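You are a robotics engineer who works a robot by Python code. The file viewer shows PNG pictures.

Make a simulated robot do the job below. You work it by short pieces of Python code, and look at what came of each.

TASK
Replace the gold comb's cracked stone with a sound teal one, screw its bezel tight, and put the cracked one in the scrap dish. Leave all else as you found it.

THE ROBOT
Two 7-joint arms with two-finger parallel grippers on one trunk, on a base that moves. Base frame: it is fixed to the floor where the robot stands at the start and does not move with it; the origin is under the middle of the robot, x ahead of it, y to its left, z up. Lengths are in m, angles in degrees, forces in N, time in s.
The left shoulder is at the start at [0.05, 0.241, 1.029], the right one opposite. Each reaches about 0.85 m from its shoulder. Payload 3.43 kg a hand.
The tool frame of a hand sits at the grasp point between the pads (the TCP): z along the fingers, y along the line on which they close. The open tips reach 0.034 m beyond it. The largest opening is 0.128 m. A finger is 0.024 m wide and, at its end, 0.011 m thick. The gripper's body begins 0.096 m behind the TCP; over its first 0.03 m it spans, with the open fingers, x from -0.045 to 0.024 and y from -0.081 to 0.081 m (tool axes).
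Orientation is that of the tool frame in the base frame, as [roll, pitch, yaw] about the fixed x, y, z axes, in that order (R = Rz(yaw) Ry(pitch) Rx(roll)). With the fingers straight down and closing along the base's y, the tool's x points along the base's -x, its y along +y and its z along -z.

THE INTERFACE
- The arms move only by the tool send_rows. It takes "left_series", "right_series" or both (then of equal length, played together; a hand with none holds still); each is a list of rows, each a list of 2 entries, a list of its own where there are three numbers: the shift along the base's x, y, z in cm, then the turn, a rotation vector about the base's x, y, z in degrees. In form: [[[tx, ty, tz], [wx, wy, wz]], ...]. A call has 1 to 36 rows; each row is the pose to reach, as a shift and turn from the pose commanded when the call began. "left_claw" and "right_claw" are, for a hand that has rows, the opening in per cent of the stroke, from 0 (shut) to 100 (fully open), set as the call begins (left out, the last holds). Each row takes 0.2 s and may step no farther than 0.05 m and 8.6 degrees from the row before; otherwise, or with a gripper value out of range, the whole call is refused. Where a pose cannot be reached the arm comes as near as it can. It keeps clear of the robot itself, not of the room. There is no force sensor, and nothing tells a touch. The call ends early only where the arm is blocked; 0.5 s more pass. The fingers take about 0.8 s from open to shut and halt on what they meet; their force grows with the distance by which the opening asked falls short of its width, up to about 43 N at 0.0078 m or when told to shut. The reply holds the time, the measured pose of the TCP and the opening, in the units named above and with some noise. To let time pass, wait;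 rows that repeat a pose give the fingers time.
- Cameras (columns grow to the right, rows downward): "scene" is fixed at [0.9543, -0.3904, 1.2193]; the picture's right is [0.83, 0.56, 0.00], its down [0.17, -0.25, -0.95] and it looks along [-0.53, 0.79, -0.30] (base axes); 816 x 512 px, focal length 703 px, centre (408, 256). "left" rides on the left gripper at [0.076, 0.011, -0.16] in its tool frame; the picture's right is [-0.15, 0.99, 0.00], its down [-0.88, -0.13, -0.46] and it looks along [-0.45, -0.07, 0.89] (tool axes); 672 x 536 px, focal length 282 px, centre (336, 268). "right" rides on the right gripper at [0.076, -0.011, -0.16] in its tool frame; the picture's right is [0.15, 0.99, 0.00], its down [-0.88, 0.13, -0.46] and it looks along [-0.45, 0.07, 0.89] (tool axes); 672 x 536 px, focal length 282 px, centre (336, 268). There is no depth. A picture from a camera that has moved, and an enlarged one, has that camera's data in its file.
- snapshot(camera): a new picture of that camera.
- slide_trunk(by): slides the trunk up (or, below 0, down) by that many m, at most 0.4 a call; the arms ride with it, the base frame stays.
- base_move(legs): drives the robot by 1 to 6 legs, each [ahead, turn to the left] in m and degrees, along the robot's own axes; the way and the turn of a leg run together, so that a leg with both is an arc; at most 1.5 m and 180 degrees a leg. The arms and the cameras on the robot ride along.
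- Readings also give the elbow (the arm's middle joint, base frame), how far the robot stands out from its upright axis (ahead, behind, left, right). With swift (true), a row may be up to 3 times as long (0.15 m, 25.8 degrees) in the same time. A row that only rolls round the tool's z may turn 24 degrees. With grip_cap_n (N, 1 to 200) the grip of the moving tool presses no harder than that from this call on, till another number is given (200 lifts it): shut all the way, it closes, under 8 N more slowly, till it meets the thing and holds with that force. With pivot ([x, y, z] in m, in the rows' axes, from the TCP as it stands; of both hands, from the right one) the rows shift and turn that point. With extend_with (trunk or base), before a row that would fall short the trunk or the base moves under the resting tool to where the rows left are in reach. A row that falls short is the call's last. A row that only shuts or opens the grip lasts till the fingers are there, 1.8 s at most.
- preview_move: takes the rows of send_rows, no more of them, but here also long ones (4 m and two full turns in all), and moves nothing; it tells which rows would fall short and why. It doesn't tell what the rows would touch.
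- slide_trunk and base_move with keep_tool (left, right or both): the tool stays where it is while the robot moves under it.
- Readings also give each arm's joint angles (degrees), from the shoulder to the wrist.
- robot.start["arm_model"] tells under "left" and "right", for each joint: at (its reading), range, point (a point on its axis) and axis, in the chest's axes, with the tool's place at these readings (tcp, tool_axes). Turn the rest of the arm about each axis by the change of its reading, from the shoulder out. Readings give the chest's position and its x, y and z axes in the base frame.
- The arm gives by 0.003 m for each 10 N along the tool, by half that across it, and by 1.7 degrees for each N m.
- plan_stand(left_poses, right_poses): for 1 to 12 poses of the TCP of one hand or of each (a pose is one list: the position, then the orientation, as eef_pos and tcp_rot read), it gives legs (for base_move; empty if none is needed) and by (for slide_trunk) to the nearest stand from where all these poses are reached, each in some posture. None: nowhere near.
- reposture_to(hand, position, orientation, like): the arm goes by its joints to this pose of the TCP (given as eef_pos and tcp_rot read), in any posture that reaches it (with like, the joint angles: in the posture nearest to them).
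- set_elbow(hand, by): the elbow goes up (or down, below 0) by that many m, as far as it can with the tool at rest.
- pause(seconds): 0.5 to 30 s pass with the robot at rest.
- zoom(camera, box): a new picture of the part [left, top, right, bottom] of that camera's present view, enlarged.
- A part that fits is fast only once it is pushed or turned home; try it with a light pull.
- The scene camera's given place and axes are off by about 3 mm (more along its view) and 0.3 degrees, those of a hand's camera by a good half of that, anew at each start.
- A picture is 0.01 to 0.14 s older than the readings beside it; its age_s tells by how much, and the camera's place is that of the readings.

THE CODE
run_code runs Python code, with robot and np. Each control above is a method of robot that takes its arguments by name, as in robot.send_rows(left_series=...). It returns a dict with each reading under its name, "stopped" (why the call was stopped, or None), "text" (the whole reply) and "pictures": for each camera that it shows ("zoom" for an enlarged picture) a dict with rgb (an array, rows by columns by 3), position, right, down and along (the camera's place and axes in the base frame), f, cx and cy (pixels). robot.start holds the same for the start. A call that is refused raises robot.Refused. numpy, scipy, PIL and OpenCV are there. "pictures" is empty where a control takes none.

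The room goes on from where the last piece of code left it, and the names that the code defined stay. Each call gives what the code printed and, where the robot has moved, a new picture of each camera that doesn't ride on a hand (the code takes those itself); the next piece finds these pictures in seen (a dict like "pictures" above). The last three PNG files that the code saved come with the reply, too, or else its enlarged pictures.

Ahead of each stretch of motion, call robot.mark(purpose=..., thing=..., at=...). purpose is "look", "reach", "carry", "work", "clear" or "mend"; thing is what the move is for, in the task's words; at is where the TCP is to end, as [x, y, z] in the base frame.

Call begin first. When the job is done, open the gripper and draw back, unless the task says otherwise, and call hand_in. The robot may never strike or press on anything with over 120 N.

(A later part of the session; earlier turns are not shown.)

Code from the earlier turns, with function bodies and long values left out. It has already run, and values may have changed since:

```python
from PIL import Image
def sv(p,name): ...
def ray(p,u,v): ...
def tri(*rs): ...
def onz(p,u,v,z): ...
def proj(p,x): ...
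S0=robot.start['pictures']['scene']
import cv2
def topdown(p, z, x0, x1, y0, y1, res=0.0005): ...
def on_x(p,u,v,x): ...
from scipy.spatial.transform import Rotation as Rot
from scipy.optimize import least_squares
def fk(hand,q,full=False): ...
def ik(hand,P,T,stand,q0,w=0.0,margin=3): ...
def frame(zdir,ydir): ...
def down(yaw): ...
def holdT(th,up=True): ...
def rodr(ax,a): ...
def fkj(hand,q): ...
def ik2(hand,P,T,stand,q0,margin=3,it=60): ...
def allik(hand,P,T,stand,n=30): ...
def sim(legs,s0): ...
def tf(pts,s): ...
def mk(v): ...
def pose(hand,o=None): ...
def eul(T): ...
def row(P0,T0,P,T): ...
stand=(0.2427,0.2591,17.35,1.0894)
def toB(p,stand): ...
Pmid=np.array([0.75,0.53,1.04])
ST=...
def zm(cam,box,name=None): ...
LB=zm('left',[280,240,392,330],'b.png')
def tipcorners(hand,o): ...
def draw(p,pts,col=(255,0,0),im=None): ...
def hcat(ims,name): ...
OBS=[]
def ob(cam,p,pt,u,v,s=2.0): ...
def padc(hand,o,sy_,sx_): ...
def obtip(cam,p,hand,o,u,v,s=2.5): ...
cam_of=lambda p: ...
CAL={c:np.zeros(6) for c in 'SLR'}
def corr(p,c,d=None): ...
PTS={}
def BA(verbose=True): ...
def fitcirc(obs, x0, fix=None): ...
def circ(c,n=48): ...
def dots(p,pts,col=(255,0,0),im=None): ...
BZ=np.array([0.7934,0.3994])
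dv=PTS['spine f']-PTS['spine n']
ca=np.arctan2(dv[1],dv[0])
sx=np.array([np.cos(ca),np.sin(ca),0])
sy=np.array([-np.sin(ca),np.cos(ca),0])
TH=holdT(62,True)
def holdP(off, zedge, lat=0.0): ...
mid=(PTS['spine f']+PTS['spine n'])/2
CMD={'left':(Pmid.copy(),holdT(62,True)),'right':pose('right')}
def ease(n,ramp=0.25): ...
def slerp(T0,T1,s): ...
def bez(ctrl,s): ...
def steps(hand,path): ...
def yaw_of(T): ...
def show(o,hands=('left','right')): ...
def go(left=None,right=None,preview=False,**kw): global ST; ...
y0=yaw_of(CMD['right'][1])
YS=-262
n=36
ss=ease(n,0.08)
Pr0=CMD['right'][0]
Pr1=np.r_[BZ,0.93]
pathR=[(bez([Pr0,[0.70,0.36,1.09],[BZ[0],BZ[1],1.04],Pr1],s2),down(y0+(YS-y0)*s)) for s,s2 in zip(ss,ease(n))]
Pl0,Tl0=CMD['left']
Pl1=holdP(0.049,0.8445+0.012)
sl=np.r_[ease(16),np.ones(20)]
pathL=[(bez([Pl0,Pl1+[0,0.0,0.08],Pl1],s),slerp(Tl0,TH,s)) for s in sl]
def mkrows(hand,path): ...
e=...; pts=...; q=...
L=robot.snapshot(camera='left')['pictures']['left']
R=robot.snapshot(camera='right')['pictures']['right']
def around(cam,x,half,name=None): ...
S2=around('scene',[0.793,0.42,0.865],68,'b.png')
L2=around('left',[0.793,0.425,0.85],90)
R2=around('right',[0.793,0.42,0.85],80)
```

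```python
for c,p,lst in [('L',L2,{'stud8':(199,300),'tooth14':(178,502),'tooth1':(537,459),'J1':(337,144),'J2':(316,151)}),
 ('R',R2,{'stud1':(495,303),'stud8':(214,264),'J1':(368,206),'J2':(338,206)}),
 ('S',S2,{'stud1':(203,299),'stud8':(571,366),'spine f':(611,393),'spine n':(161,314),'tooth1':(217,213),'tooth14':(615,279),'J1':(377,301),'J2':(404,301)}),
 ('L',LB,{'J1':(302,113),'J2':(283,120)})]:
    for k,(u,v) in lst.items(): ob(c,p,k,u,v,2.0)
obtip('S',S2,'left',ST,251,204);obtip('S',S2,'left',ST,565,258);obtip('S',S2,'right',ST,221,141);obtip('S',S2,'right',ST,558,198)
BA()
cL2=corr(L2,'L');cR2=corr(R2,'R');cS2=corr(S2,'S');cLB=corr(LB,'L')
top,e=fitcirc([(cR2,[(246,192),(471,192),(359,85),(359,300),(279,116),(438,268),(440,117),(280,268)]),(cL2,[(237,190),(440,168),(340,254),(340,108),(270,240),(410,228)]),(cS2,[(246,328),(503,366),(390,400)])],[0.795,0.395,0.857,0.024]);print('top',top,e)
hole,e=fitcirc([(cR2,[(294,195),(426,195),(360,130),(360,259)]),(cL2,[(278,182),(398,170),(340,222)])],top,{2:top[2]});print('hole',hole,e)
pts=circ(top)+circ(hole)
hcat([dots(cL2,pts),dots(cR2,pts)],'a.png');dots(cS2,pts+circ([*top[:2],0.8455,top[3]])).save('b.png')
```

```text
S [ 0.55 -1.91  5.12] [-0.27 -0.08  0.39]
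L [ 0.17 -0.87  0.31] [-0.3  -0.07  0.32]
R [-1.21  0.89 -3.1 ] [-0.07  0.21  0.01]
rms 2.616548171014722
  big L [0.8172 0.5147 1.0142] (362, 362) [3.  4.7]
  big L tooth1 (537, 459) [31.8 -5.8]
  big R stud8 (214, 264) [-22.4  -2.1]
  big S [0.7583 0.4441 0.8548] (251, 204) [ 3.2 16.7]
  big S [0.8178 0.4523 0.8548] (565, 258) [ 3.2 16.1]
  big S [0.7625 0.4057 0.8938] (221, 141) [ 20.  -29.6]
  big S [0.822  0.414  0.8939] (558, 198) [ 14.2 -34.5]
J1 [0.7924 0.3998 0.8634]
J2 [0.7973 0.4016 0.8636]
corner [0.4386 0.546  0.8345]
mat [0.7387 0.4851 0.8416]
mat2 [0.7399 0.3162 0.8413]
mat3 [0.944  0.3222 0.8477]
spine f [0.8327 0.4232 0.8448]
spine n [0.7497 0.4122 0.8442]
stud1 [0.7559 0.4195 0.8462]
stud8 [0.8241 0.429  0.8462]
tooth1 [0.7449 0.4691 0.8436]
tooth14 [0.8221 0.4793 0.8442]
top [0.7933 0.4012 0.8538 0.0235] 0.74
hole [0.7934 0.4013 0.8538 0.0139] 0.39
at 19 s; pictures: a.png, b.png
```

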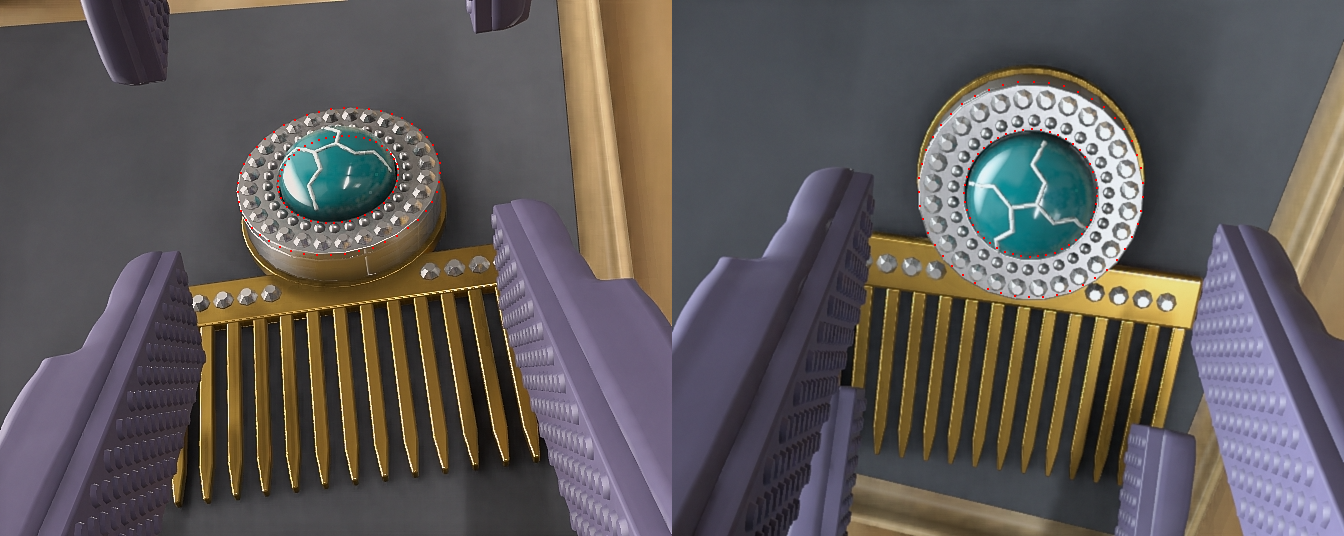

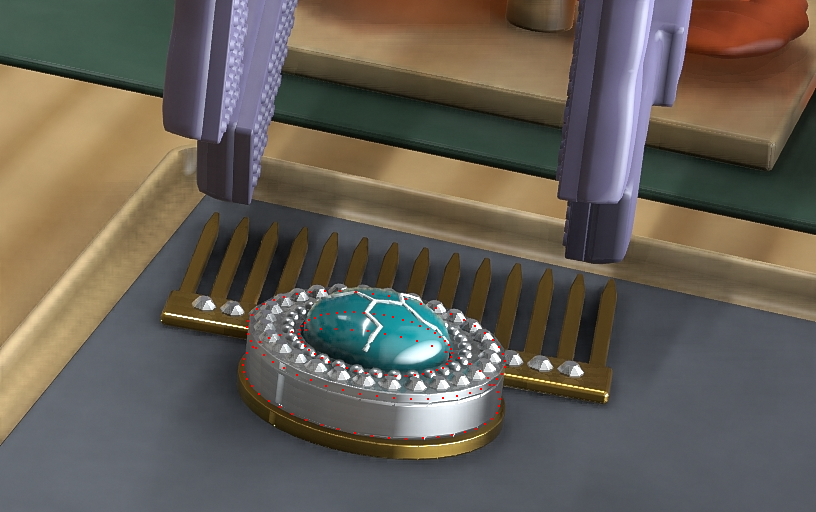

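```python
OBS[:]=[o_ for o_ in OBS if not((o_[1] is L2 and isinstance(o_[2],str) and o_[2]=='tooth1') or (o_[1] is R2 and isinstance(o_[2],str) and o_[2]=='stud8') or (o_[1] is S2 and o_[3] in (221,558) and not isinstance(o_[2],str)))]
cs=[padc('right',ST,a_,1) for a_ in(-1,1)];cs.sort(key=lambda x:x[0]);print(cs)
ob('S',S2,cs[0],221,141,2.5);ob('S',S2,cs[1],558,198,2.5)
# right fingertips seen by the left camera, left fingertips seen by the right camera
cs=[padc('right',ST,a_,-1) for a_ in(-1,1)];cs.sort(key=lambda x:x[0])
print([proj(cL2,c) for c in cs]);ob('L',L2,cs[0],476,32,2.5);ob('L',L2,cs[1],167,81,2.5)
cs=[padc('left',ST,a_,1) for a_ in(-1,1)];cs.sort(key=lambda x:x[0])
print([proj(cR2,c) for c in cs]);ob('R',R2,cs[0],1133-672,425,2.5);ob('R',R2,cs[1],865-672,389,2.5)
cs=[padc('left',ST,a_,1) for a_ in(-1,1)];cs.sort(key=lambda x:x[0]);print([proj(cL2,c) for c in cs])
cs=[padc('right',ST,a_,1) for a_ in(-1,1)];cs.sort(key=lambda x:x[0]);print([proj(cR2,c) for c in cs])
BA()
cL2=corr(L2,'L');cR2=corr(R2,'R');cS2=corr(S2,'S');cLB=corr(LB,'L')
tp=list(tipcorners('left',ST).values())+list(tipcorners('right',ST).values())
hcat([draw(cL2,tp),draw(cR2,tp)],'a.png');draw(cS2,tp).save('b.png')
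```

```text
[array([0.7657, 0.3823, 0.8939]), array([0.8253, 0.3906, 0.894 ])]
[array([468.4148,  36.4814]), array([162.2627,  84.4461])]
[array([471.3028, 412.7549]), array([182.6292, 375.3173])]
[array([486.1139, 206.7185]), array([178.941 , 252.1892])]
[array([540.6336, 212.0377]), array([197.2768, 163.5534])]
S [-0.64  1.37  1.75] [-0.09 -0.07  0.46]
L [-0.23 -0.52  0.59] [-0.26 -0.02  0.39]
R [-1.01  1.   -3.11] [0.04 0.17 0.04]
rms 1.1994150008931066
  big S [0.8191 0.5038 1.035 ] (647, 205) [-5.1 -1. ]
  big S [0.8172 0.5147 1.0142] (636, 285) [-5.5 -4. ]
  big L [0.8172 0.5147 1.0142] (362, 362) [4.  3.4]
  big L [0.6912 0.4836 1.0357] (190, 160) [ 3. -5.]
  big R J1 (368, 206) [-2.9 -3.3]
  big L J2 (283, 120) [-2.7  3.1]
  big S [0.7583 0.4441 0.8548] (251, 204) [ 3.5 10.5]
  big S [0.8178 0.4523 0.8548] (565, 258) [2.5 8.8]
  big S [0.7657 0.3823 0.8939] (221, 141) [2.7 6.7]
  big S [0.8253 0.3906 0.894 ] (558, 198) [3.7 3.5]
  big L [0.7625 0.4057 0.8938] (476, 32) [-6.6  2.6]
  big R [0.7598 0.4331 0.8756] (461, 425) [ 10.3 -10.7]
  big R [0.8194 0.4413 0.8756] (193, 389) [-10.4 -12. ]
J1 [0.7927 0.3994 0.8623]
J2 [0.7975 0.4013 0.8625]
corner [0.4386 0.5458 0.8343]
mat [0.7389 0.4847 0.8406]
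mat2 [0.7399 0.3155 0.8401]
mat3 [0.9453 0.3202 0.8455]
spine f [0.8331 0.4225 0.8434]
spine n [0.7498 0.4117 0.8429]
stud1 [0.7559 0.4191 0.845 ]
stud8 [0.8248 0.428  0.8449]
tooth1 [0.7448 0.4683 0.8427]
tooth14 [0.8226 0.4788 0.843 ]
at 19 s; pictures: a.png, b.png
```

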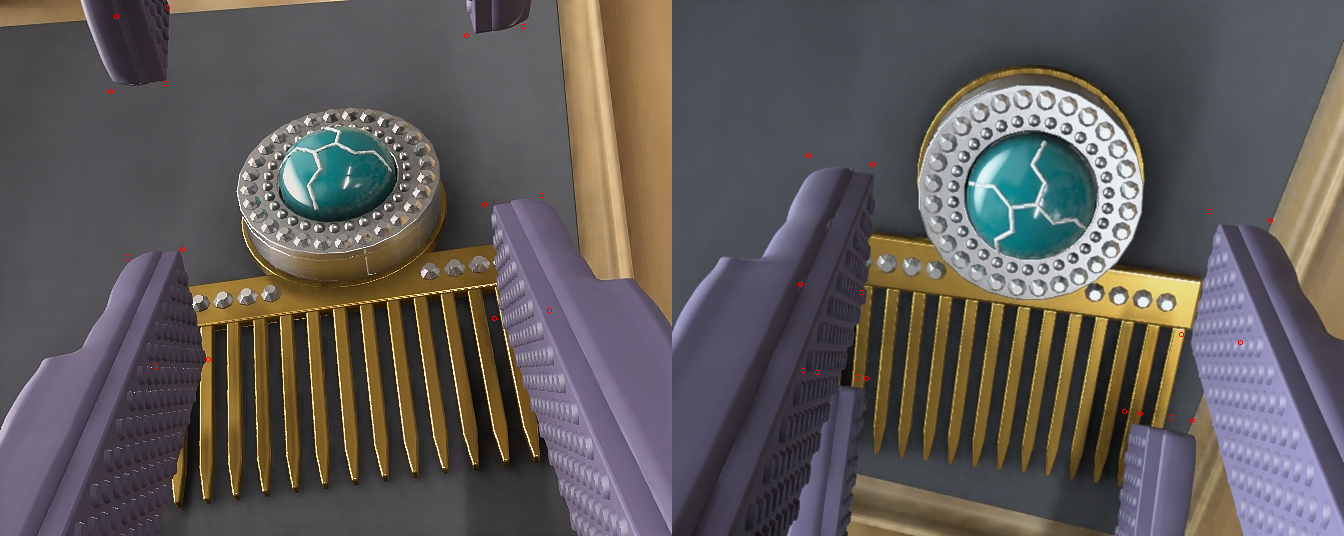

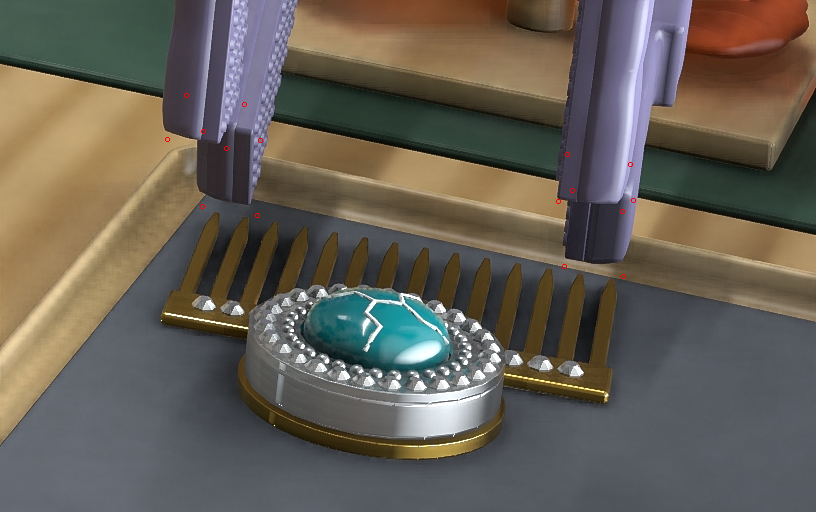

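```python
# convert fixed tip points to (P,T,gap,sy,sx) form
states=[]
STprev={'left_eef_pos':[0.7496,0.5288,1.0409],'left_tcp_rot':[179.4,-62.0,-80.5],'left_finger_gap':0.1283,'right_eef_pos':[0.523,0.3793,1.0899],'right_tcp_rot':[-180.0,0.0,-162.6],'right_finger_gap':0.1279}
cands=[(padc(hn,s_,a_,b_),(*pose(hn,s_),s_[hn+'_finger_gap'],a_,b_)) for s_ in(STprev,ST) for hn in('left','right') for a_ in(-1,1) for b_ in(-1,1)]
for i,o_ in enumerate(OBS):
    if isinstance(o_[2],np.ndarray):
        c=min(cands,key=lambda c:np.linalg.norm(c[0]-o_[2]));assert np.linalg.norm(c[0]-o_[2])<3e-4
        OBS[i]=(o_[0],o_[1],c[1],*o_[3:])
PAD=np.array([0.0118,0.0006,0.034])
def padpt(t,pad): return t[0]+t[1]@np.array([t[4]*pad[0],t[3]*(t[2]/2+pad[1]),pad[2]])
def obtip(cam,p,hand,o,u,v,s=2.5,sx_=None):
    c=[(*pose(hand,o),o[hand+'_finger_gap'],a,b) for a in(-1,1) for b in((-1,1) if sx_ is None else (sx_,))]
    x=min(c,key=lambda t:np.linalg.norm(proj(corr(p,cam),padpt(t,PAD))-[u,v]));ob(cam,p,x,u,v,s)
obtip('L',L2,'left',ST,181,252,sx_=1);obtip('L',L2,'left',ST,492,206,sx_=1)
obtip('R',R2,'right',ST,201,175,sx_=1);obtip('R',R2,'right',ST,547,225,sx_=1)
def BA(verbose=True):
    global PAD
    names=sorted({o[2] for o in OBS if isinstance(o[2],str)})
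    x0=[tri(*[ray(corr(o[1],o[0]),o[3],o[4]) for o in OBS if isinstance(o[2],str) and o[2]==n])[0] for n in names]
    sg={'S':np.r_[.003,.003,.005,[np.radians(.3)]*3],'L':np.r_[.002,.002,.003,[np.radians(.2)]*3]};sg['R']=sg['L']
    def f(x):
        D={c:x[6*i:6*i+6] for i,c in enumerate('SLR')};X=dict(zip(names,x[21:].reshape(-1,3)));cache={};r=[]
        for c,p,pt,u,v,s in OBS:
            if id(p) not in cache: cache[id(p)]=corr(p,c,D[c])
            r+=list((proj(cache[id(p)],X[pt] if isinstance(pt,str) else padpt(pt,x[18:21]))-[u,v])/s)
        return np.r_[r,np.concatenate([D[c]/sg[c] for c in 'SLR']),(x[18:21]-[0.0118,0.0006,0.034])/0.002]
    r=least_squares(f,np.r_[np.concatenate([CAL[c] for c in 'SLR']),PAD,np.ravel(x0)],loss='soft_l1',f_scale=1.5,x_scale=0.001)
    for i,c in enumerate('SLR'):
        CAL[c]=r.x[6*i:6*i+6];print(c,(CAL[c][:3]*1000).round(2),np.degrees(CAL[c][3:]).round(2))
    PAD=r.x[18:21];print('pad',PAD)
    PTS.update(zip(names,r.x[21:].reshape(-1,3)))
    res=r.fun[:-21].reshape(-1,2);print('rms',np.sqrt((res**2).mean()))
    for o_,e in zip(OBS,res):
        if np.linalg.norm(e)>2: print('  big',o_[0],o_[2] if isinstance(o_[2],str) else 'tip',o_[3:5],(e*o_[5]).round(1))
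    if verbose:
        for n in names: print(n,PTS[n])
BA()
cL2=corr(L2,'L');cR2=corr(R2,'R');cS2=corr(S2,'S');cLB=corr(LB,'L')
top,e=fitcirc([(cR2,[(246,192),(471,192),(359,85),(359,300),(279,116),(438,268),(440,117),(280,268)]),(cL2,[(237,190),(440,168),(340,254),(340,108),(270,240),(410,228)]),(cS2,[(246,328),(503,366),(390,400)])],[0.795,0.395,0.857,0.024]);print('top',top,e)
print(fitcirc([(cS2,[(400,440),(300,420),(470,432)]),(cL2,[(345,281),(300,277),(400,264)])],top,{0:top[0],1:top[1],3:top[3]}))
```

```text
S [-0.4   1.02  1.18] [-0.07 -0.09  0.49]
L [-0.36 -0.18  0.19] [-0.2  -0.01  0.35]
R [-1.32  0.9  -3.5 ] [0.   0.22 0.05]
pad [0.0116 0.0005 0.0333]
rms 1.1977171484955633
  big S tip (647, 205) [-6.3 -0.5]
  big S tip (636, 285) [-6.4 -4.9]
  big S tip (401, 282) [ 2.3 -4.5]
  big L tip (362, 362) [4.2 3.4]
  big R tip (347, 171) [1.8 8.4]
  big R tip (215, 174) [-0.1  5.2]
  big L J1 (302, 113) [-0.9  4. ]
  big L J2 (283, 120) [-3.   3.1]
  big S tip (251, 204) [4.3 9. ]
  big S tip (565, 258) [2.1 6.9]
  big S tip (221, 141) [3.3 4.9]
  big L tip (476, 32) [-7. -1.]
  big R tip (461, 425) [ 9.6 -7.5]
  big R tip (193, 389) [-9.5 -8.4]
  big R tip (201, 175) [-3.  -6.9]
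  big R tip (547, 225) [-6.5 -8.8]
J1 [0.7927 0.3995 0.8626]
J2 [0.7976 0.4013 0.8627]
corner [0.4383 0.5457 0.8351]
mat [0.7388 0.4849 0.8409]
mat2 [0.7399 0.3156 0.8405]
mat3 [0.9456 0.3201 0.8455]
spine f [0.8331 0.4226 0.8437]
spine n [0.7498 0.4118 0.8433]
stud1 [0.7559 0.4192 0.8454]
stud8 [0.8248 0.4282 0.8452]
tooth1 [0.7448 0.4684 0.8431]
tooth14 [0.8226 0.479  0.8433]
top [0.7936 0.4008 0.8529 0.0236] 1.28
(array([0.7936, 0.4008, 0.8441, 0.0236]), np.float64(0.43))
at 19 s; pictures: none, as the robot has not moved
```

```python
BZ=top[:2].copy()
CMD['left']=(pose('left')[0],TH);CMD['right']=(pose('right')[0],down(YS))
Pl0=CMD['left'][0];Pl1=Pl0+[0,0,-0.0152]+sy*0.001
Pr0=CMD['right'][0];Pr1=np.r_[BZ,0.881]
ss=ease(7,0.5)
robot.mark(purpose='reach',thing="gold comb and its bezel",at=Pr1.tolist())
o=go([(Pl0+(Pl1-Pl0)*s,TH) for s in ss],[(bez([Pr0,np.r_[BZ,0.91],Pr1],s),down(YS)) for s in ss])
def edgez(o=None):
    P,T=pose('left',o);return P+T@np.array([-0.012,0,0.034])
print('left edge',edgez())
def look3(tag='',x=None):
    global S2,L2,R2
    x=np.r_[BZ,0.853] if x is None else np.array(x)
    S2=around('scene',x+[0,0.015,0.003],68,'s.png')
    L2=around('left',x+[0,0.015,0],75);R2=around('right',x+[0,0.01,0],75)
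    hcat([Image.fromarray(L2['rgb']),Image.fromarray(R2['rgb'])],'h.png')
look3()
```

```text
t 21.2 stopped None
left [0.7841 0.4753 0.8706] err mm [-0.5  1.9  4.6] rot err [-0.09 -0.06  0.25] gap 0.0589 [70.7, 22.5, -68.2, 46.9, 129.6, -78.4, 93.6]
right [0.794  0.4    0.8819] err mm [ 0.4 -0.8  0.9] rot err [ 0.11 -0.09 -0.  ] gap 0.0589 [109.5, -0.5, -124.9, 54.9, -52.9, 75.3, 143.6]
["left joints allow a turn about the tool's z of: [270.0, -80.0]", "right joints allow a turn about the tool's z of: [30.0, -320.0]"]
left edge [0.7875 0.4511 0.8441]
at 21 s; pictures: scene, s.png, h.png
```

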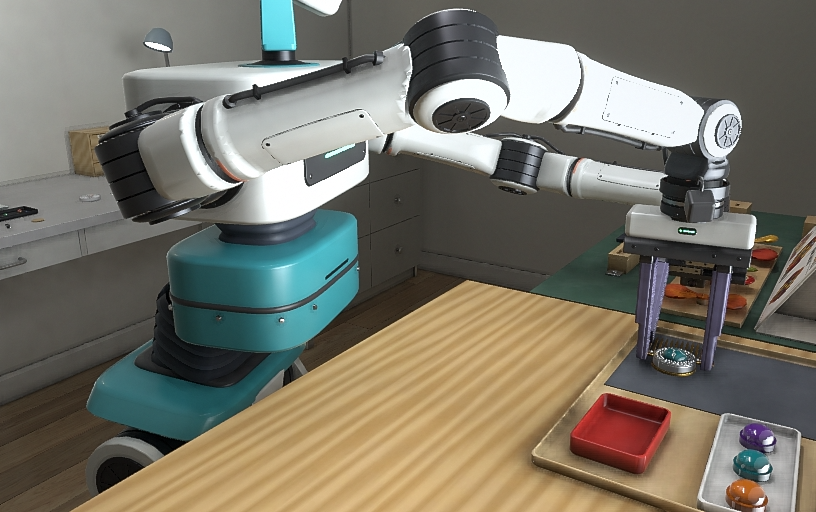

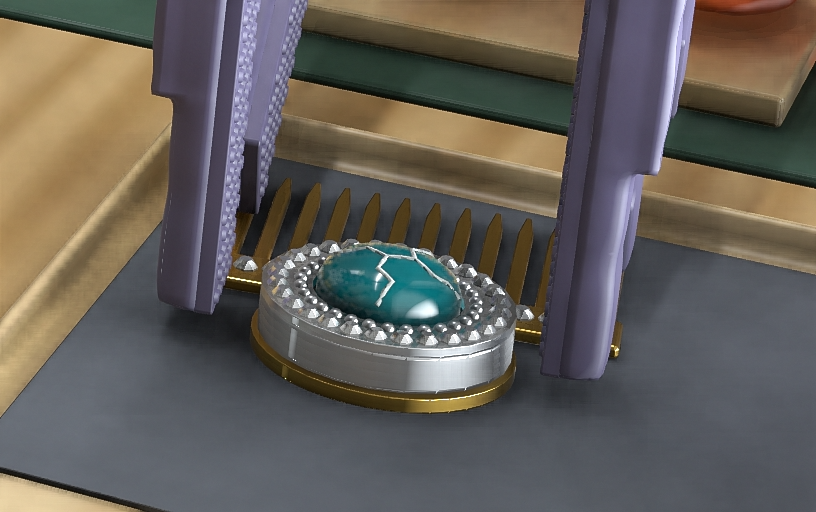

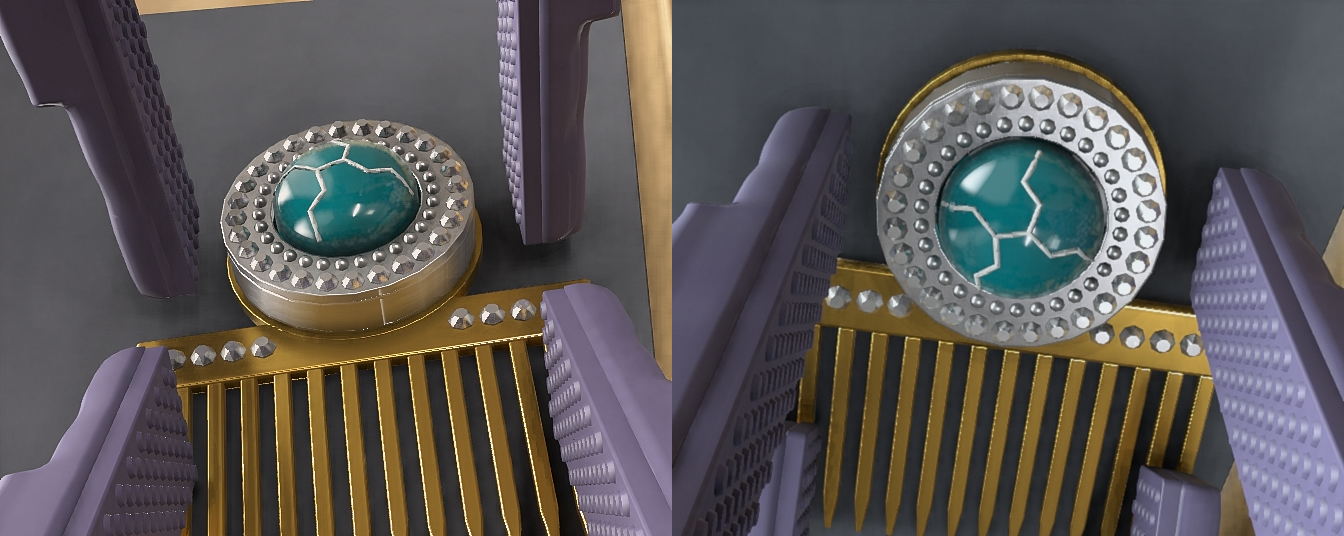

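```python
cL2=corr(L2,'L');cR2=corr(R2,'R');cS2=corr(S2,'S')
print(fitcirc([(cR2,[(205,208),(495,212),(350,78),(350,345)])],top,{2:0.853}))
print(fitcirc([(cL2,[(221,222),(474,195),(350,295),(350,120),(260,279),(440,262)])],top,{2:0.853}))
print(fitcirc([(cS2,[(260,283),(516,315),(400,347)])],top,{2:0.853,3:0.0236}))
print('stud1',onz(cR2,1191-672,346,0.8454),PTS['stud1'],'J1',onz(cR2,358,233,0.8626),PTS['J1'])
for c,lst in((cL2,[(196,293),(523,243)]),(cS2,[(213,314),(545,372)])):
    print([onz(c,u,v,0.8485) for u,v in lst])
print([padpt((*pose('right'),ST['right_finger_gap'],a_,b_),PAD) for a_ in(-1,1) for b_ in(-1,1)])
REF={'S':S2,'L':L2,'R':R2}
```

```text
(array([0.794 , 0.4016, 0.853 , 0.0235]), np.float64(0.13))
(array([0.7928, 0.399 , 0.853 , 0.0238]), np.float64(0.47))
(array([0.793 , 0.4023, 0.853 , 0.0236]), np.float64(0.07))
stud1 [0.7573 0.4197 0.8454] [0.7559 0.4192 0.8454] J1 [0.7933 0.3999 0.8626] [0.7927 0.3995 0.8626]
[array([0.8206, 0.4157, 0.8485]), array([0.7606, 0.4073, 0.8485])]
[array([0.7648, 0.3844, 0.8485]), array([0.8249, 0.3937, 0.8485])]
[array([0.8221, 0.4157, 0.8487]), array([0.8253, 0.3928, 0.8487]), array([0.7628, 0.4074, 0.8486]), array([0.766 , 0.3844, 0.8486])]
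at 21 s; pictures: none, as the robot has not moved
```

```python
robot.mark(purpose='work',thing="bezel",at=[*BZ,0.882])
Pg=CMD['right'][0]+[-0.0003,0.0008,0]
YAW=YS
o=go(right=[(Pg,down(YS))],right_claw=0,grip_cap_n=35)
path=[(Pg+[0,0,0.002*a/360],down(YS+a)) for a in (3,8,15,23,31,39,47,54,60)]
o=go(right=path);YAW=YS+60
look3()
```

```text
t 22.4 stopped None
left [0.784  0.4752 0.8707] err mm [-0.6  1.8  4.7] rot err [-0.14 -0.44  0.25] gap 0.0589 [70.6, 22.7, -68.1, 47.3, 129.5, -78.1, 93.4]
right [0.7941 0.4014 0.8815] err mm [ 0.8 -0.2  0.5] rot err [ 0.13 -0.18 -0.  ] gap 0.0461 [109.4, -0.6, -124.9, 54.8, -52.9, 75.3, 143.7]
["right joints allow a turn about the tool's z of: [30.0, -320.0]"]
t 24.6 stopped None
left [0.7832 0.4736 0.8684] err mm [-1.4  0.2  2.4] rot err [-0.16 -0.3  -0.01] gap 0.0592 [70.6, 22.6, -68.2, 47.2, 129.5, -78.3, 93.4]
right [0.7941 0.4013 0.8817] err mm [ 0.8 -0.3  0.4] rot err [ 0.09 -0.04  0.  ] gap 0.0461 [106.1, 1.3, -117.4, 54.5, -60.6, 78.7, 85.6]
["right joints allow a turn about the tool's z of: [90.0, -260.0]"]
at 25 s; pictures: scene, s.png, h.png
```

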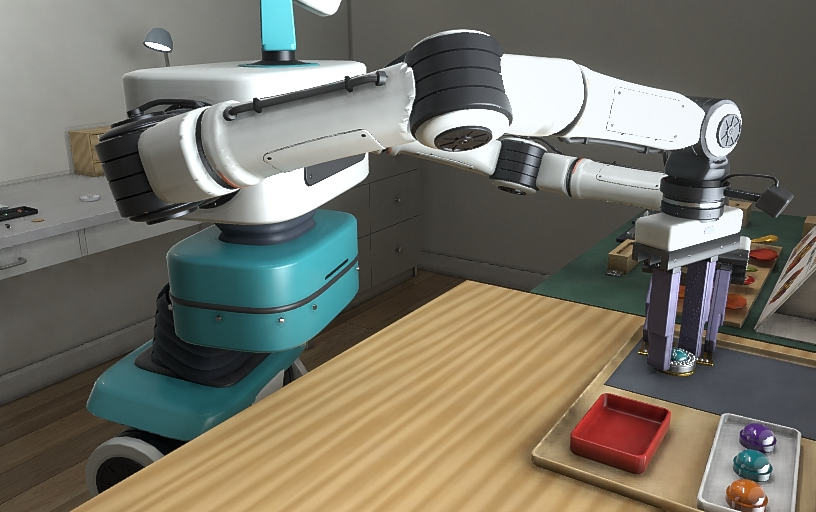

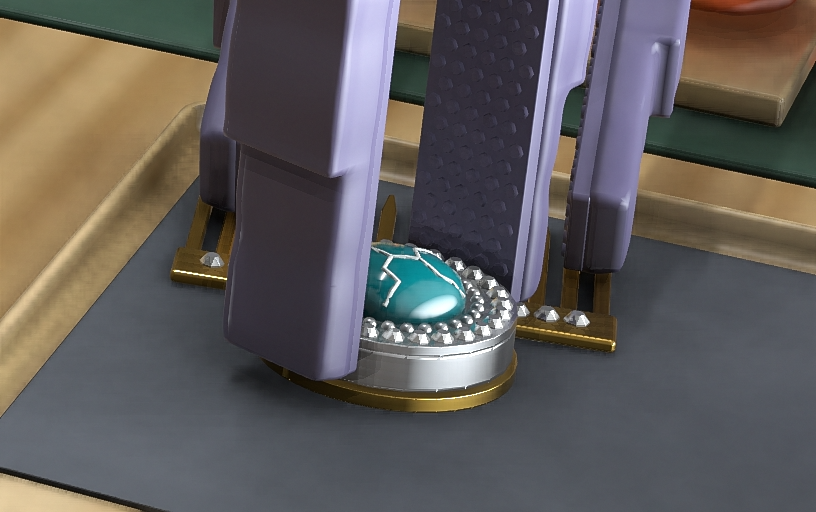

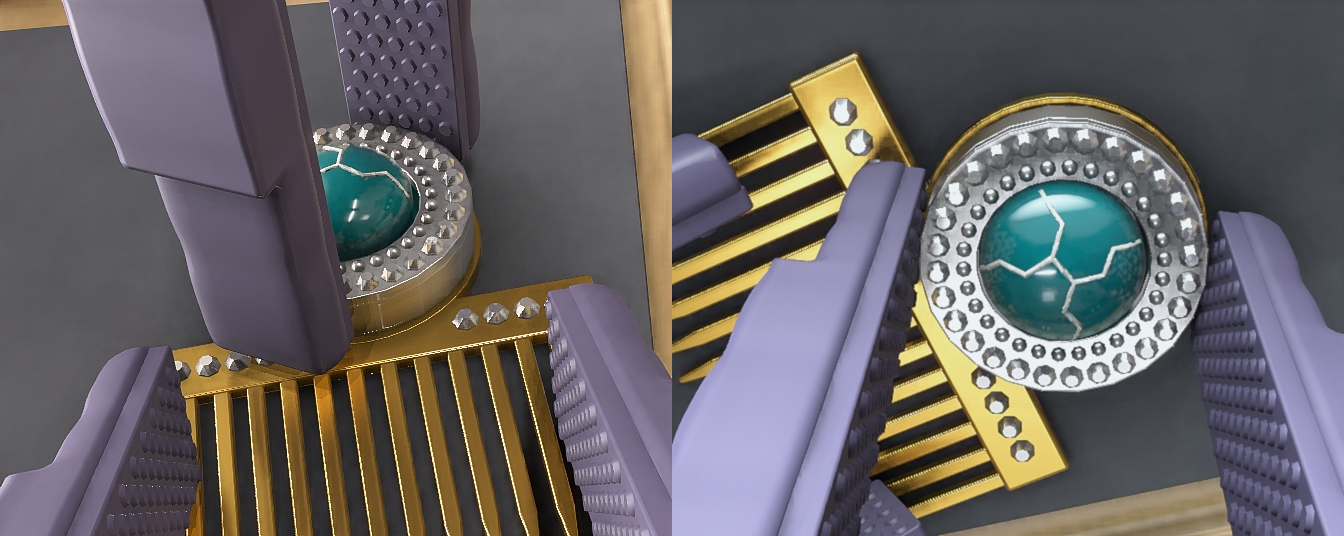

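```python
cL2=corr(L2,'L');cR2=corr(R2,'R');cS2=corr(S2,'S')
a_=onz(cR2,396,467,0.8435);b_=onz(cR2,184,53,0.8435);print(a_,b_,np.degrees(np.arctan2(*(b_-a_)[[1,0]])),PTS['spine n'],PTS['spine f'])
print('scene',onz(cS2,171,272,0.8435),onz(cS2,615,341,0.8435))
print(fitcirc([(cR2,[(248,255),(535,258),(395,118),(395,391)])],top,{2:0.853}))
print('edge',edgez())
def ringprof(p,c,r,n=720):
    a=np.linspace(0,2*np.pi,n,endpoint=False);g=cv2.cvtColor(np.asarray(p['rgb']).astype(np.uint8),cv2.COLOR_RGB2GRAY).astype(np.float32)
    out=[]
    for rr in r:
        uv=np.array([proj(p,[c[0]+rr*np.cos(t),c[1]+rr*np.sin(t),c[2]]) for t in a]).astype(np.float32)
        out.append(cv2.remap(g,uv[:,0][None],uv[:,1][None],cv2.INTER_LINEAR)[0])
    return np.array(out)
def phase(p,c):
    res=[]
    for rs in (np.linspace(0.0185,0.022,8),np.linspace(0.0148,0.0168,6)):
        pr=ringprof(p,c,rs);gr=np.abs(np.roll(pr,-1,1)-np.roll(pr,1,1)).mean(0)
        f=np.fft.rfft(pr.mean(0));k=15+np.argmax(abs(f[15:40]));res.append((int(k),round(float(-np.degrees(np.angle(f[k]))/k),2)))
    return res
cRr=corr(REF['R'],'R')
c0=fitcirc([(cRr,[(205,208),(495,212),(350,78),(350,345)])],top,{2:0.8535})[0]
c1=fitcirc([(cR2,[(248,255),(535,258),(395,118),(395,391)])],top,{2:0.8535})[0]
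print(phase(cRr,c0),phase(cR2,c1))
La=around('left',edgez()+sx*0.033,56);Lb=around('left',edgez()-sx*0.033,56)
hcat([Image.fromarray(La['rgb']),Image.fromarray(Lb['rgb'])],'a.png')
R=robot.snapshot(camera='right')['pictures']['right'];Ra=around('right',edgez()+sx*0.033,56)
hcat([Image.fromarray(R['rgb']),Image.fromarray(Ra['rgb'])],'b.png')
```

```text
[0.7486 0.4116 0.8435] [0.8311 0.4266 0.8435] 10.277044068976856 [0.7498 0.4118 0.8433] [0.8331 0.4226 0.8437]
scene [0.7496 0.4096 0.8435] [0.8316 0.4256 0.8435]
(array([0.7925, 0.402 , 0.853 , 0.0237]), np.float64(0.25))
edge [0.7866 0.4494 0.8419]
[(29, -3.05), (30, 1.18)] [(29, 2.54), (31, -5.45)]
at 25 s; pictures: a.png, b.png
```

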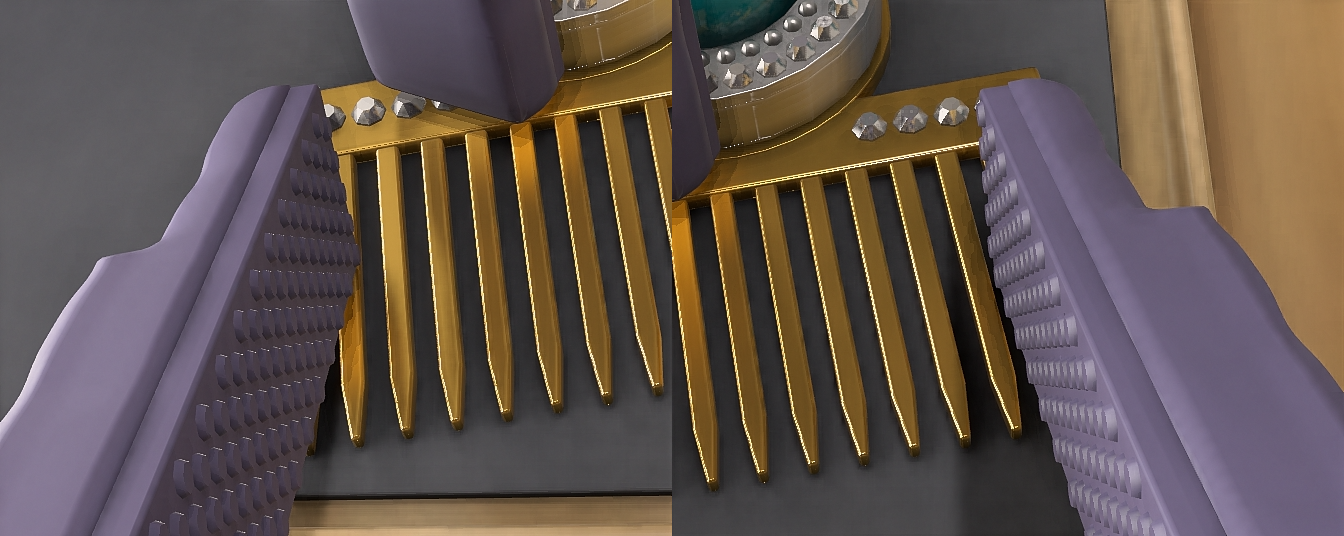

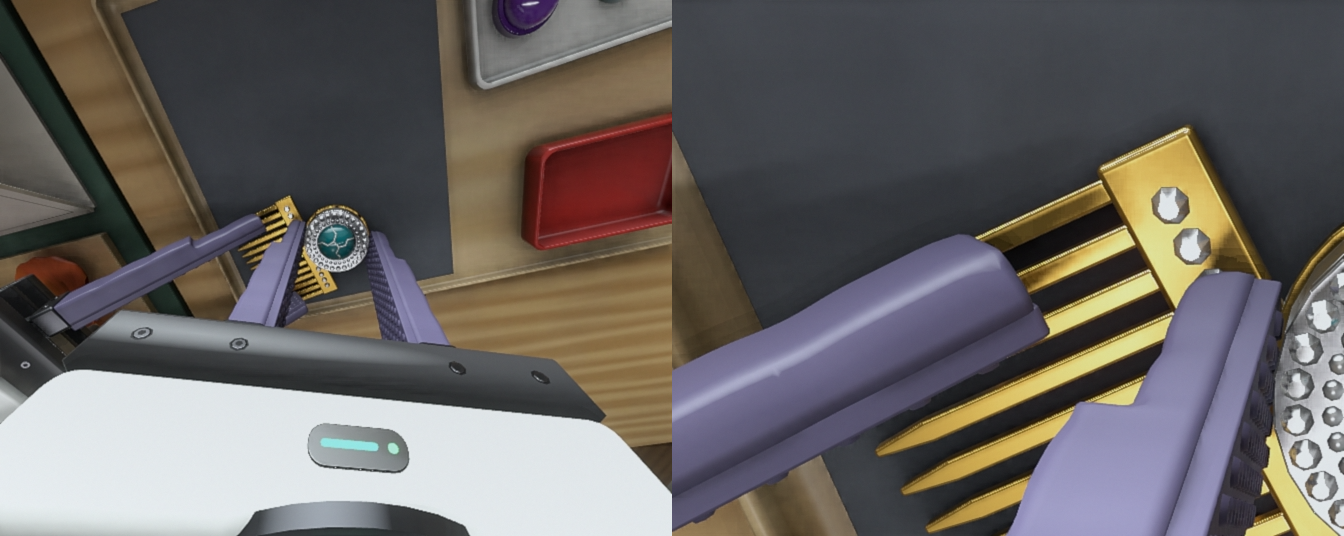

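```python
def unwrap(p,c,n=1440):
    rs=np.linspace(0.026,0.011,140);a=np.linspace(0,2*np.pi,n,endpoint=False)
    X=np.stack([c[0]+rs[:,None]*np.cos(a),c[1]+rs[:,None]*np.sin(a),np.full((len(rs),n),c[2])],-1)-p['position']
    zz=X@p['along'];u=p['cx']+p['f']*(X@p['right'])/zz;v=p['cy']+p['f']*(X@p['down'])/zz
    return cv2.remap(np.asarray(p['rgb']).astype(np.uint8),u.astype(np.float32),v.astype(np.float32),cv2.INTER_LINEAR)
u0=unwrap(cRr,c0);u1=unwrap(cR2,c1)
Image.fromarray(np.concatenate([u0,np.roll(u1,-240,1),u0,np.roll(u1,-12,1)],0)).save('a.png')
```

```text
at 25 s; pictures: a.png
```

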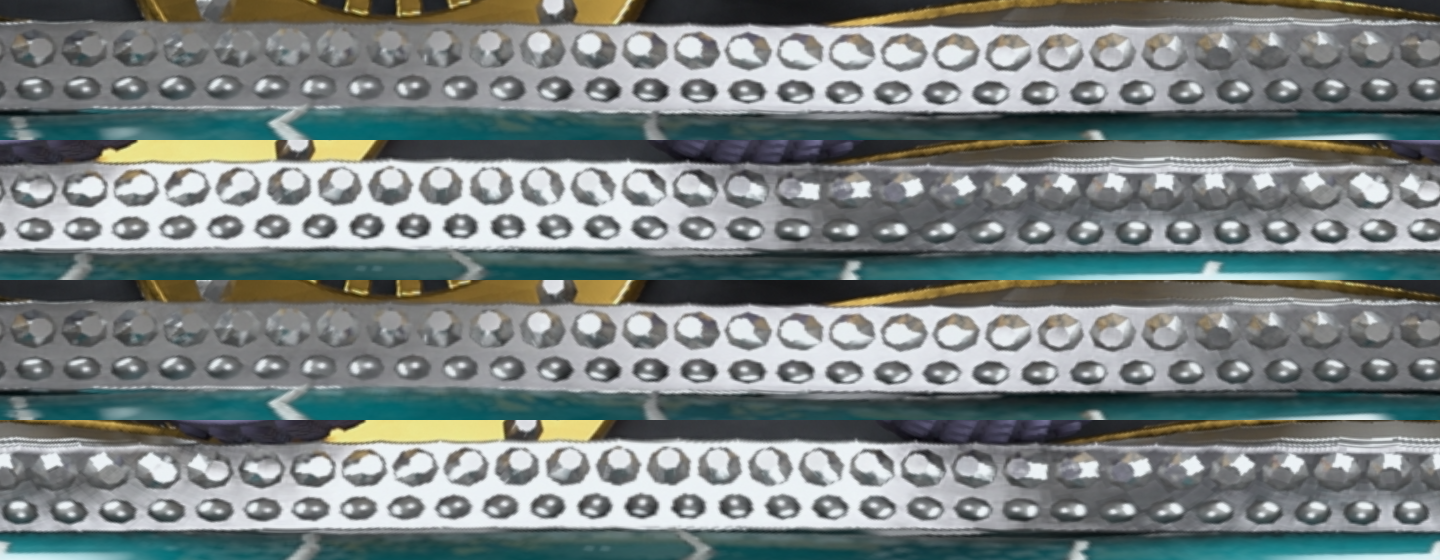

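```python
PITCH=0.002
def twist(y_to,dz=0.0,P1=None,step=8.3):
    global YAW
    P0=CMD['right'][0];P1=P0+[0,0,dz] if P1 is None else np.array(P1)
    n=max(2,int(np.ceil(abs(y_to-YAW)/step))+1)
    v=np.ones(n);v[0]=v[-1]=0.5;ss=np.cumsum(v)/v.sum()
    path=[(P0+(P1-P0)*s,down(YAW+(y_to-YAW)*s)) for s in ss];YAW=y_to
    return path
o=go(right=twist(YS+180,PITCH*120/360))
look3()
cL2=corr(L2,'L');cR2=corr(R2,'R');cS2=corr(S2,'S')
hcat([Image.fromarray(REF['S']['rgb']).crop((150,180,650,440)),Image.fromarray(S2['rgb']).crop((150,180,650,440))],'a.png')
```

```text
t 28.0 stopped None
left [0.7834 0.4736 0.8684] err mm [-1.2  0.2  2.4] rot err [-0.26 -0.36  0.08] gap 0.0588 [71.0, 22.8, -69.6, 47.1, 130.9, -77.8, 92.8]
right [0.7927 0.4021 0.8829] err mm [-0.6  0.5  0.9] rot err [ 0.13 -0.18 -0.2 ] gap 0.0461 [101.5, 3.3, -107.4, 54.9, -70.9, 83.1, -31.7]
["right joints allow a turn about the tool's z of: [210.0, -140.0]"]
at 28 s; pictures: scene, s.png, h.png, a.png
```

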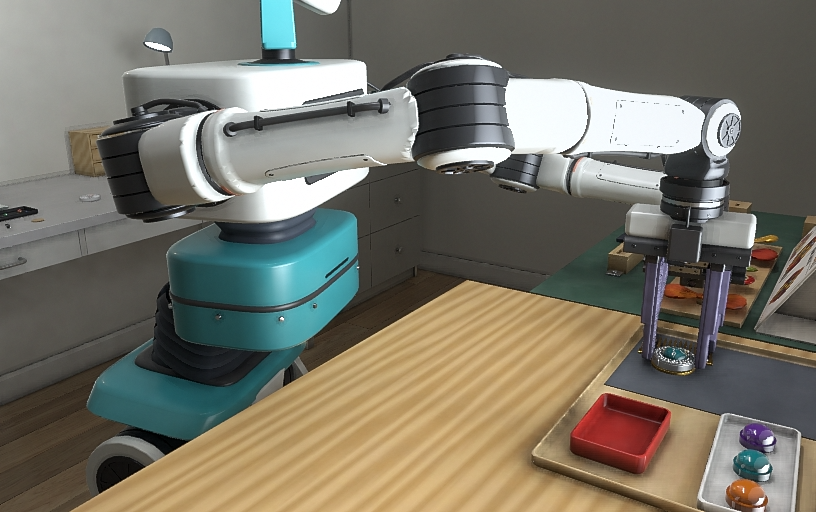

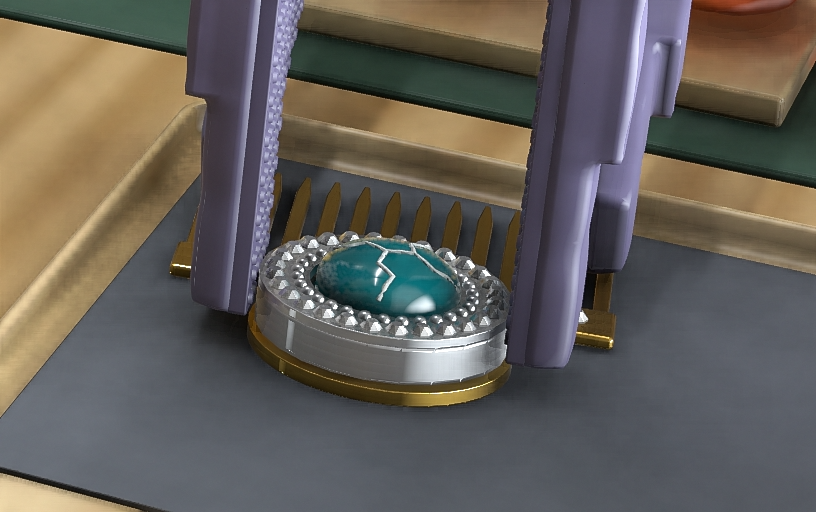

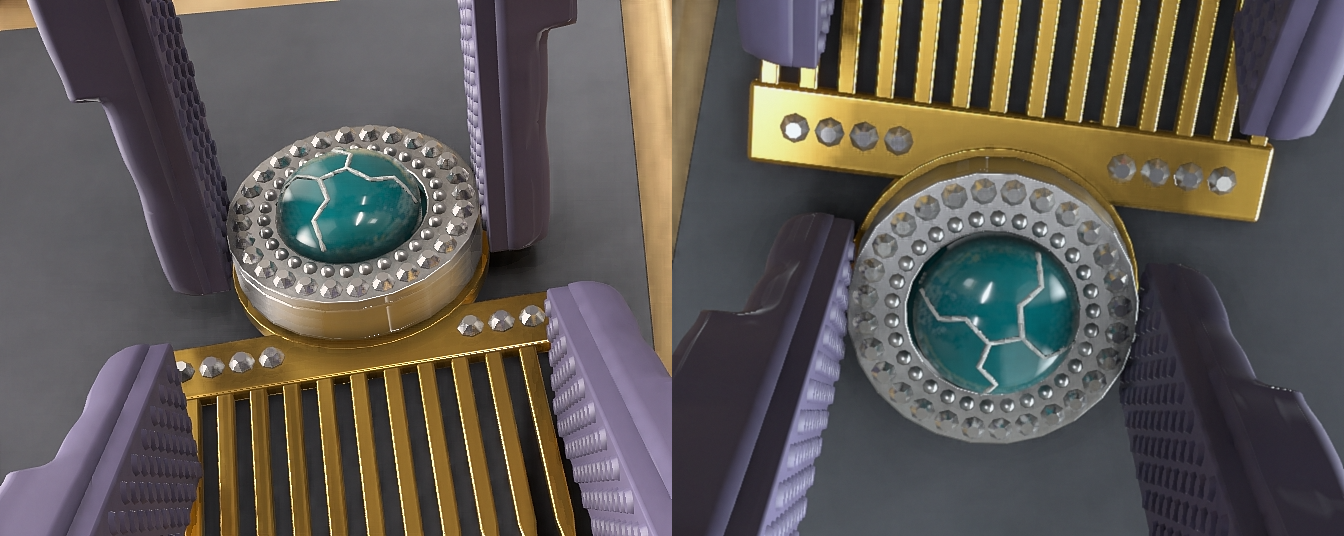

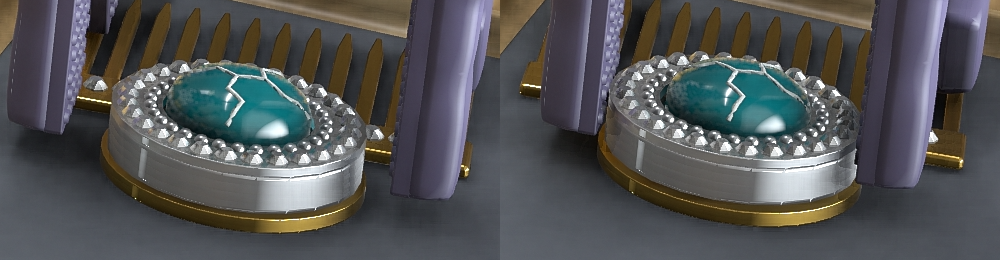

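```python
o=go(right=twist(YS+312,0.0002))
look3()
hcat([Image.fromarray(REF['S']['rgb']).crop((150,180,650,440)),Image.fromarray(S2['rgb']).crop((150,180,650,440))],'a.png')
```

```text
t 31.9 stopped None
left [0.7836 0.4736 0.8684] err mm [-1.   0.2  2.4] rot err [-0.26 -0.32  0.09] gap 0.0588 [71.1, 22.8, -69.6, 47.2, 130.9, -77.8, 93.0]
right [0.7919 0.4016 0.8825] err mm [-1.4 -0.   0.3] rot err [-0.  -0.  -0.3] gap 0.0461 [98.2, 3.8, -100.4, 54.4, -77.7, 86.9, -162.8]
["right joints allow a turn about the tool's z of: [350.0, -10.0]"]
at 32 s; pictures: scene, s.png, h.png, a.png
```

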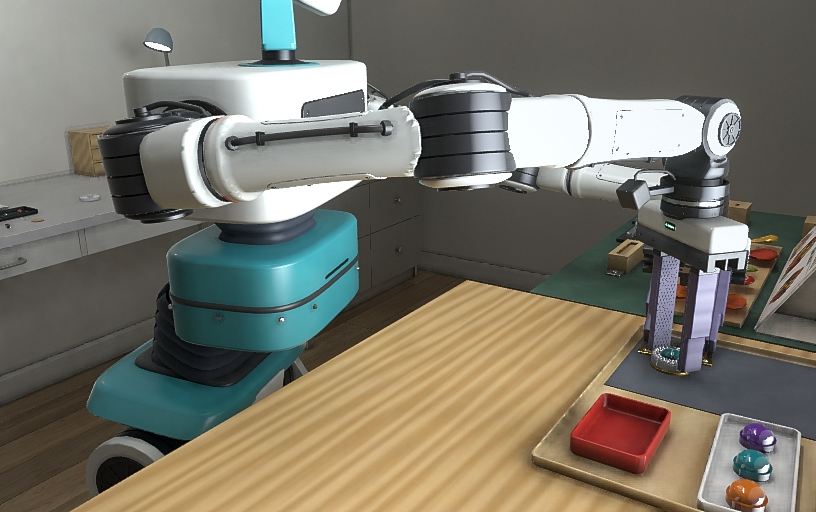

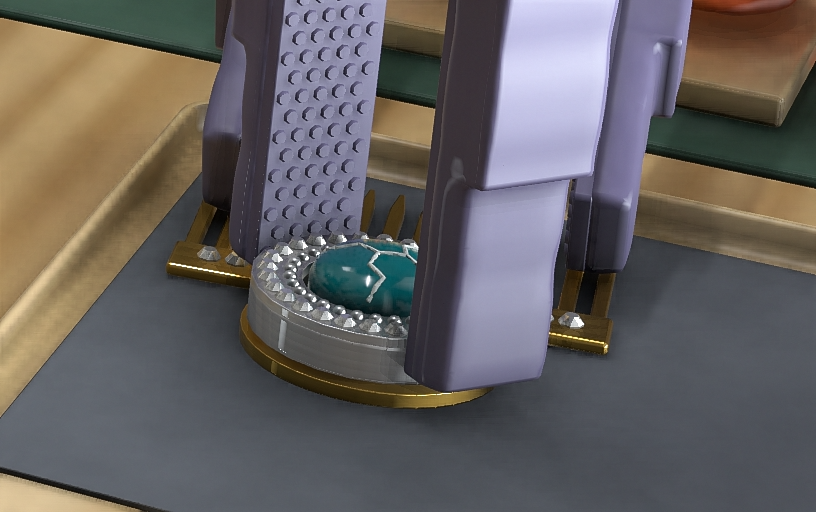

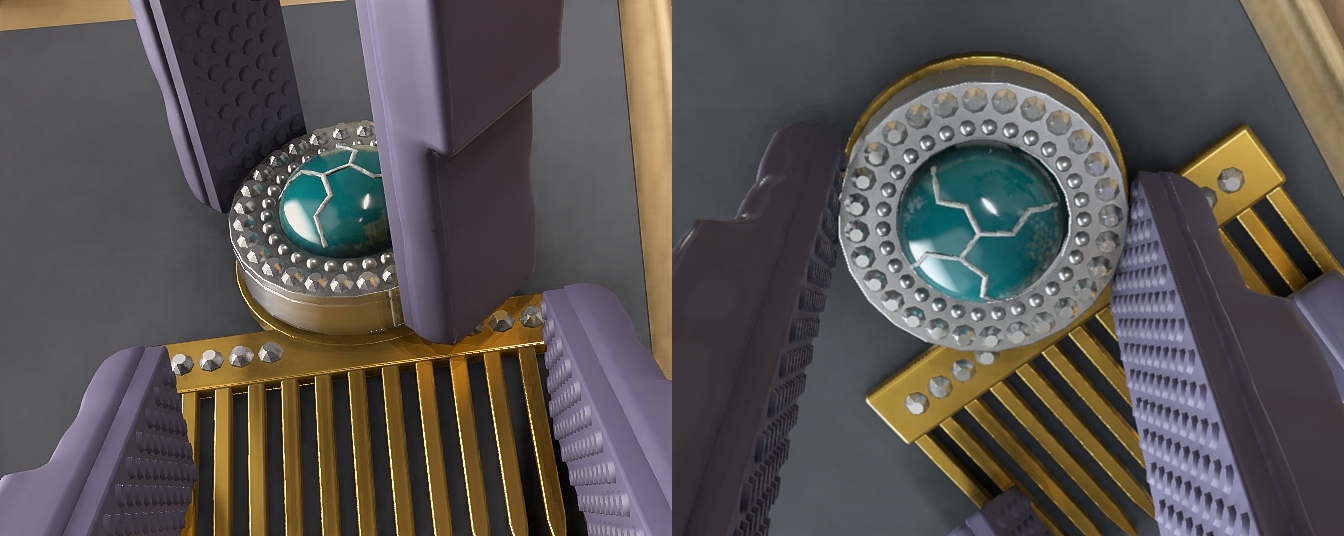

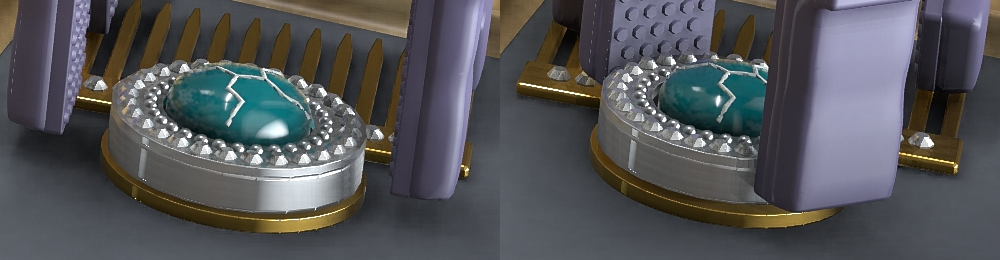

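```python
Sprev=S2;Pk=CMD['right'][0].copy()
o=go(right=[(Pk+[0,0,0.0012],down(YAW)),(Pk+[0,0,0.0025],down(YAW))])
look3()
hcat([Image.fromarray(Sprev['rgb']).crop((150,180,650,440)),Image.fromarray(S2['rgb']).crop((150,180,650,440))],'a.png')
```

```text
t 32.8 stopped None
left [0.7835 0.473  0.8701] err mm [-1.1 -0.4  4.1] rot err [-0.26 -0.36  0.18] gap 0.0587 [71.1, 22.8, -69.6, 47.2, 130.9, -77.8, 93.0]
right [0.7931 0.4015 0.884 ] err mm [-0.2 -0.1 -0.7] rot err [-0.33 -0.24 -0.2 ] gap 0.0461 [98.4, 3.5, -100.5, 54.2, -77.7, 87.2, -162.9]
["right joints allow a turn about the tool's z of: [350.0, -10.0]"]
at 33 s; pictures: scene, s.png, h.png, a.png
```

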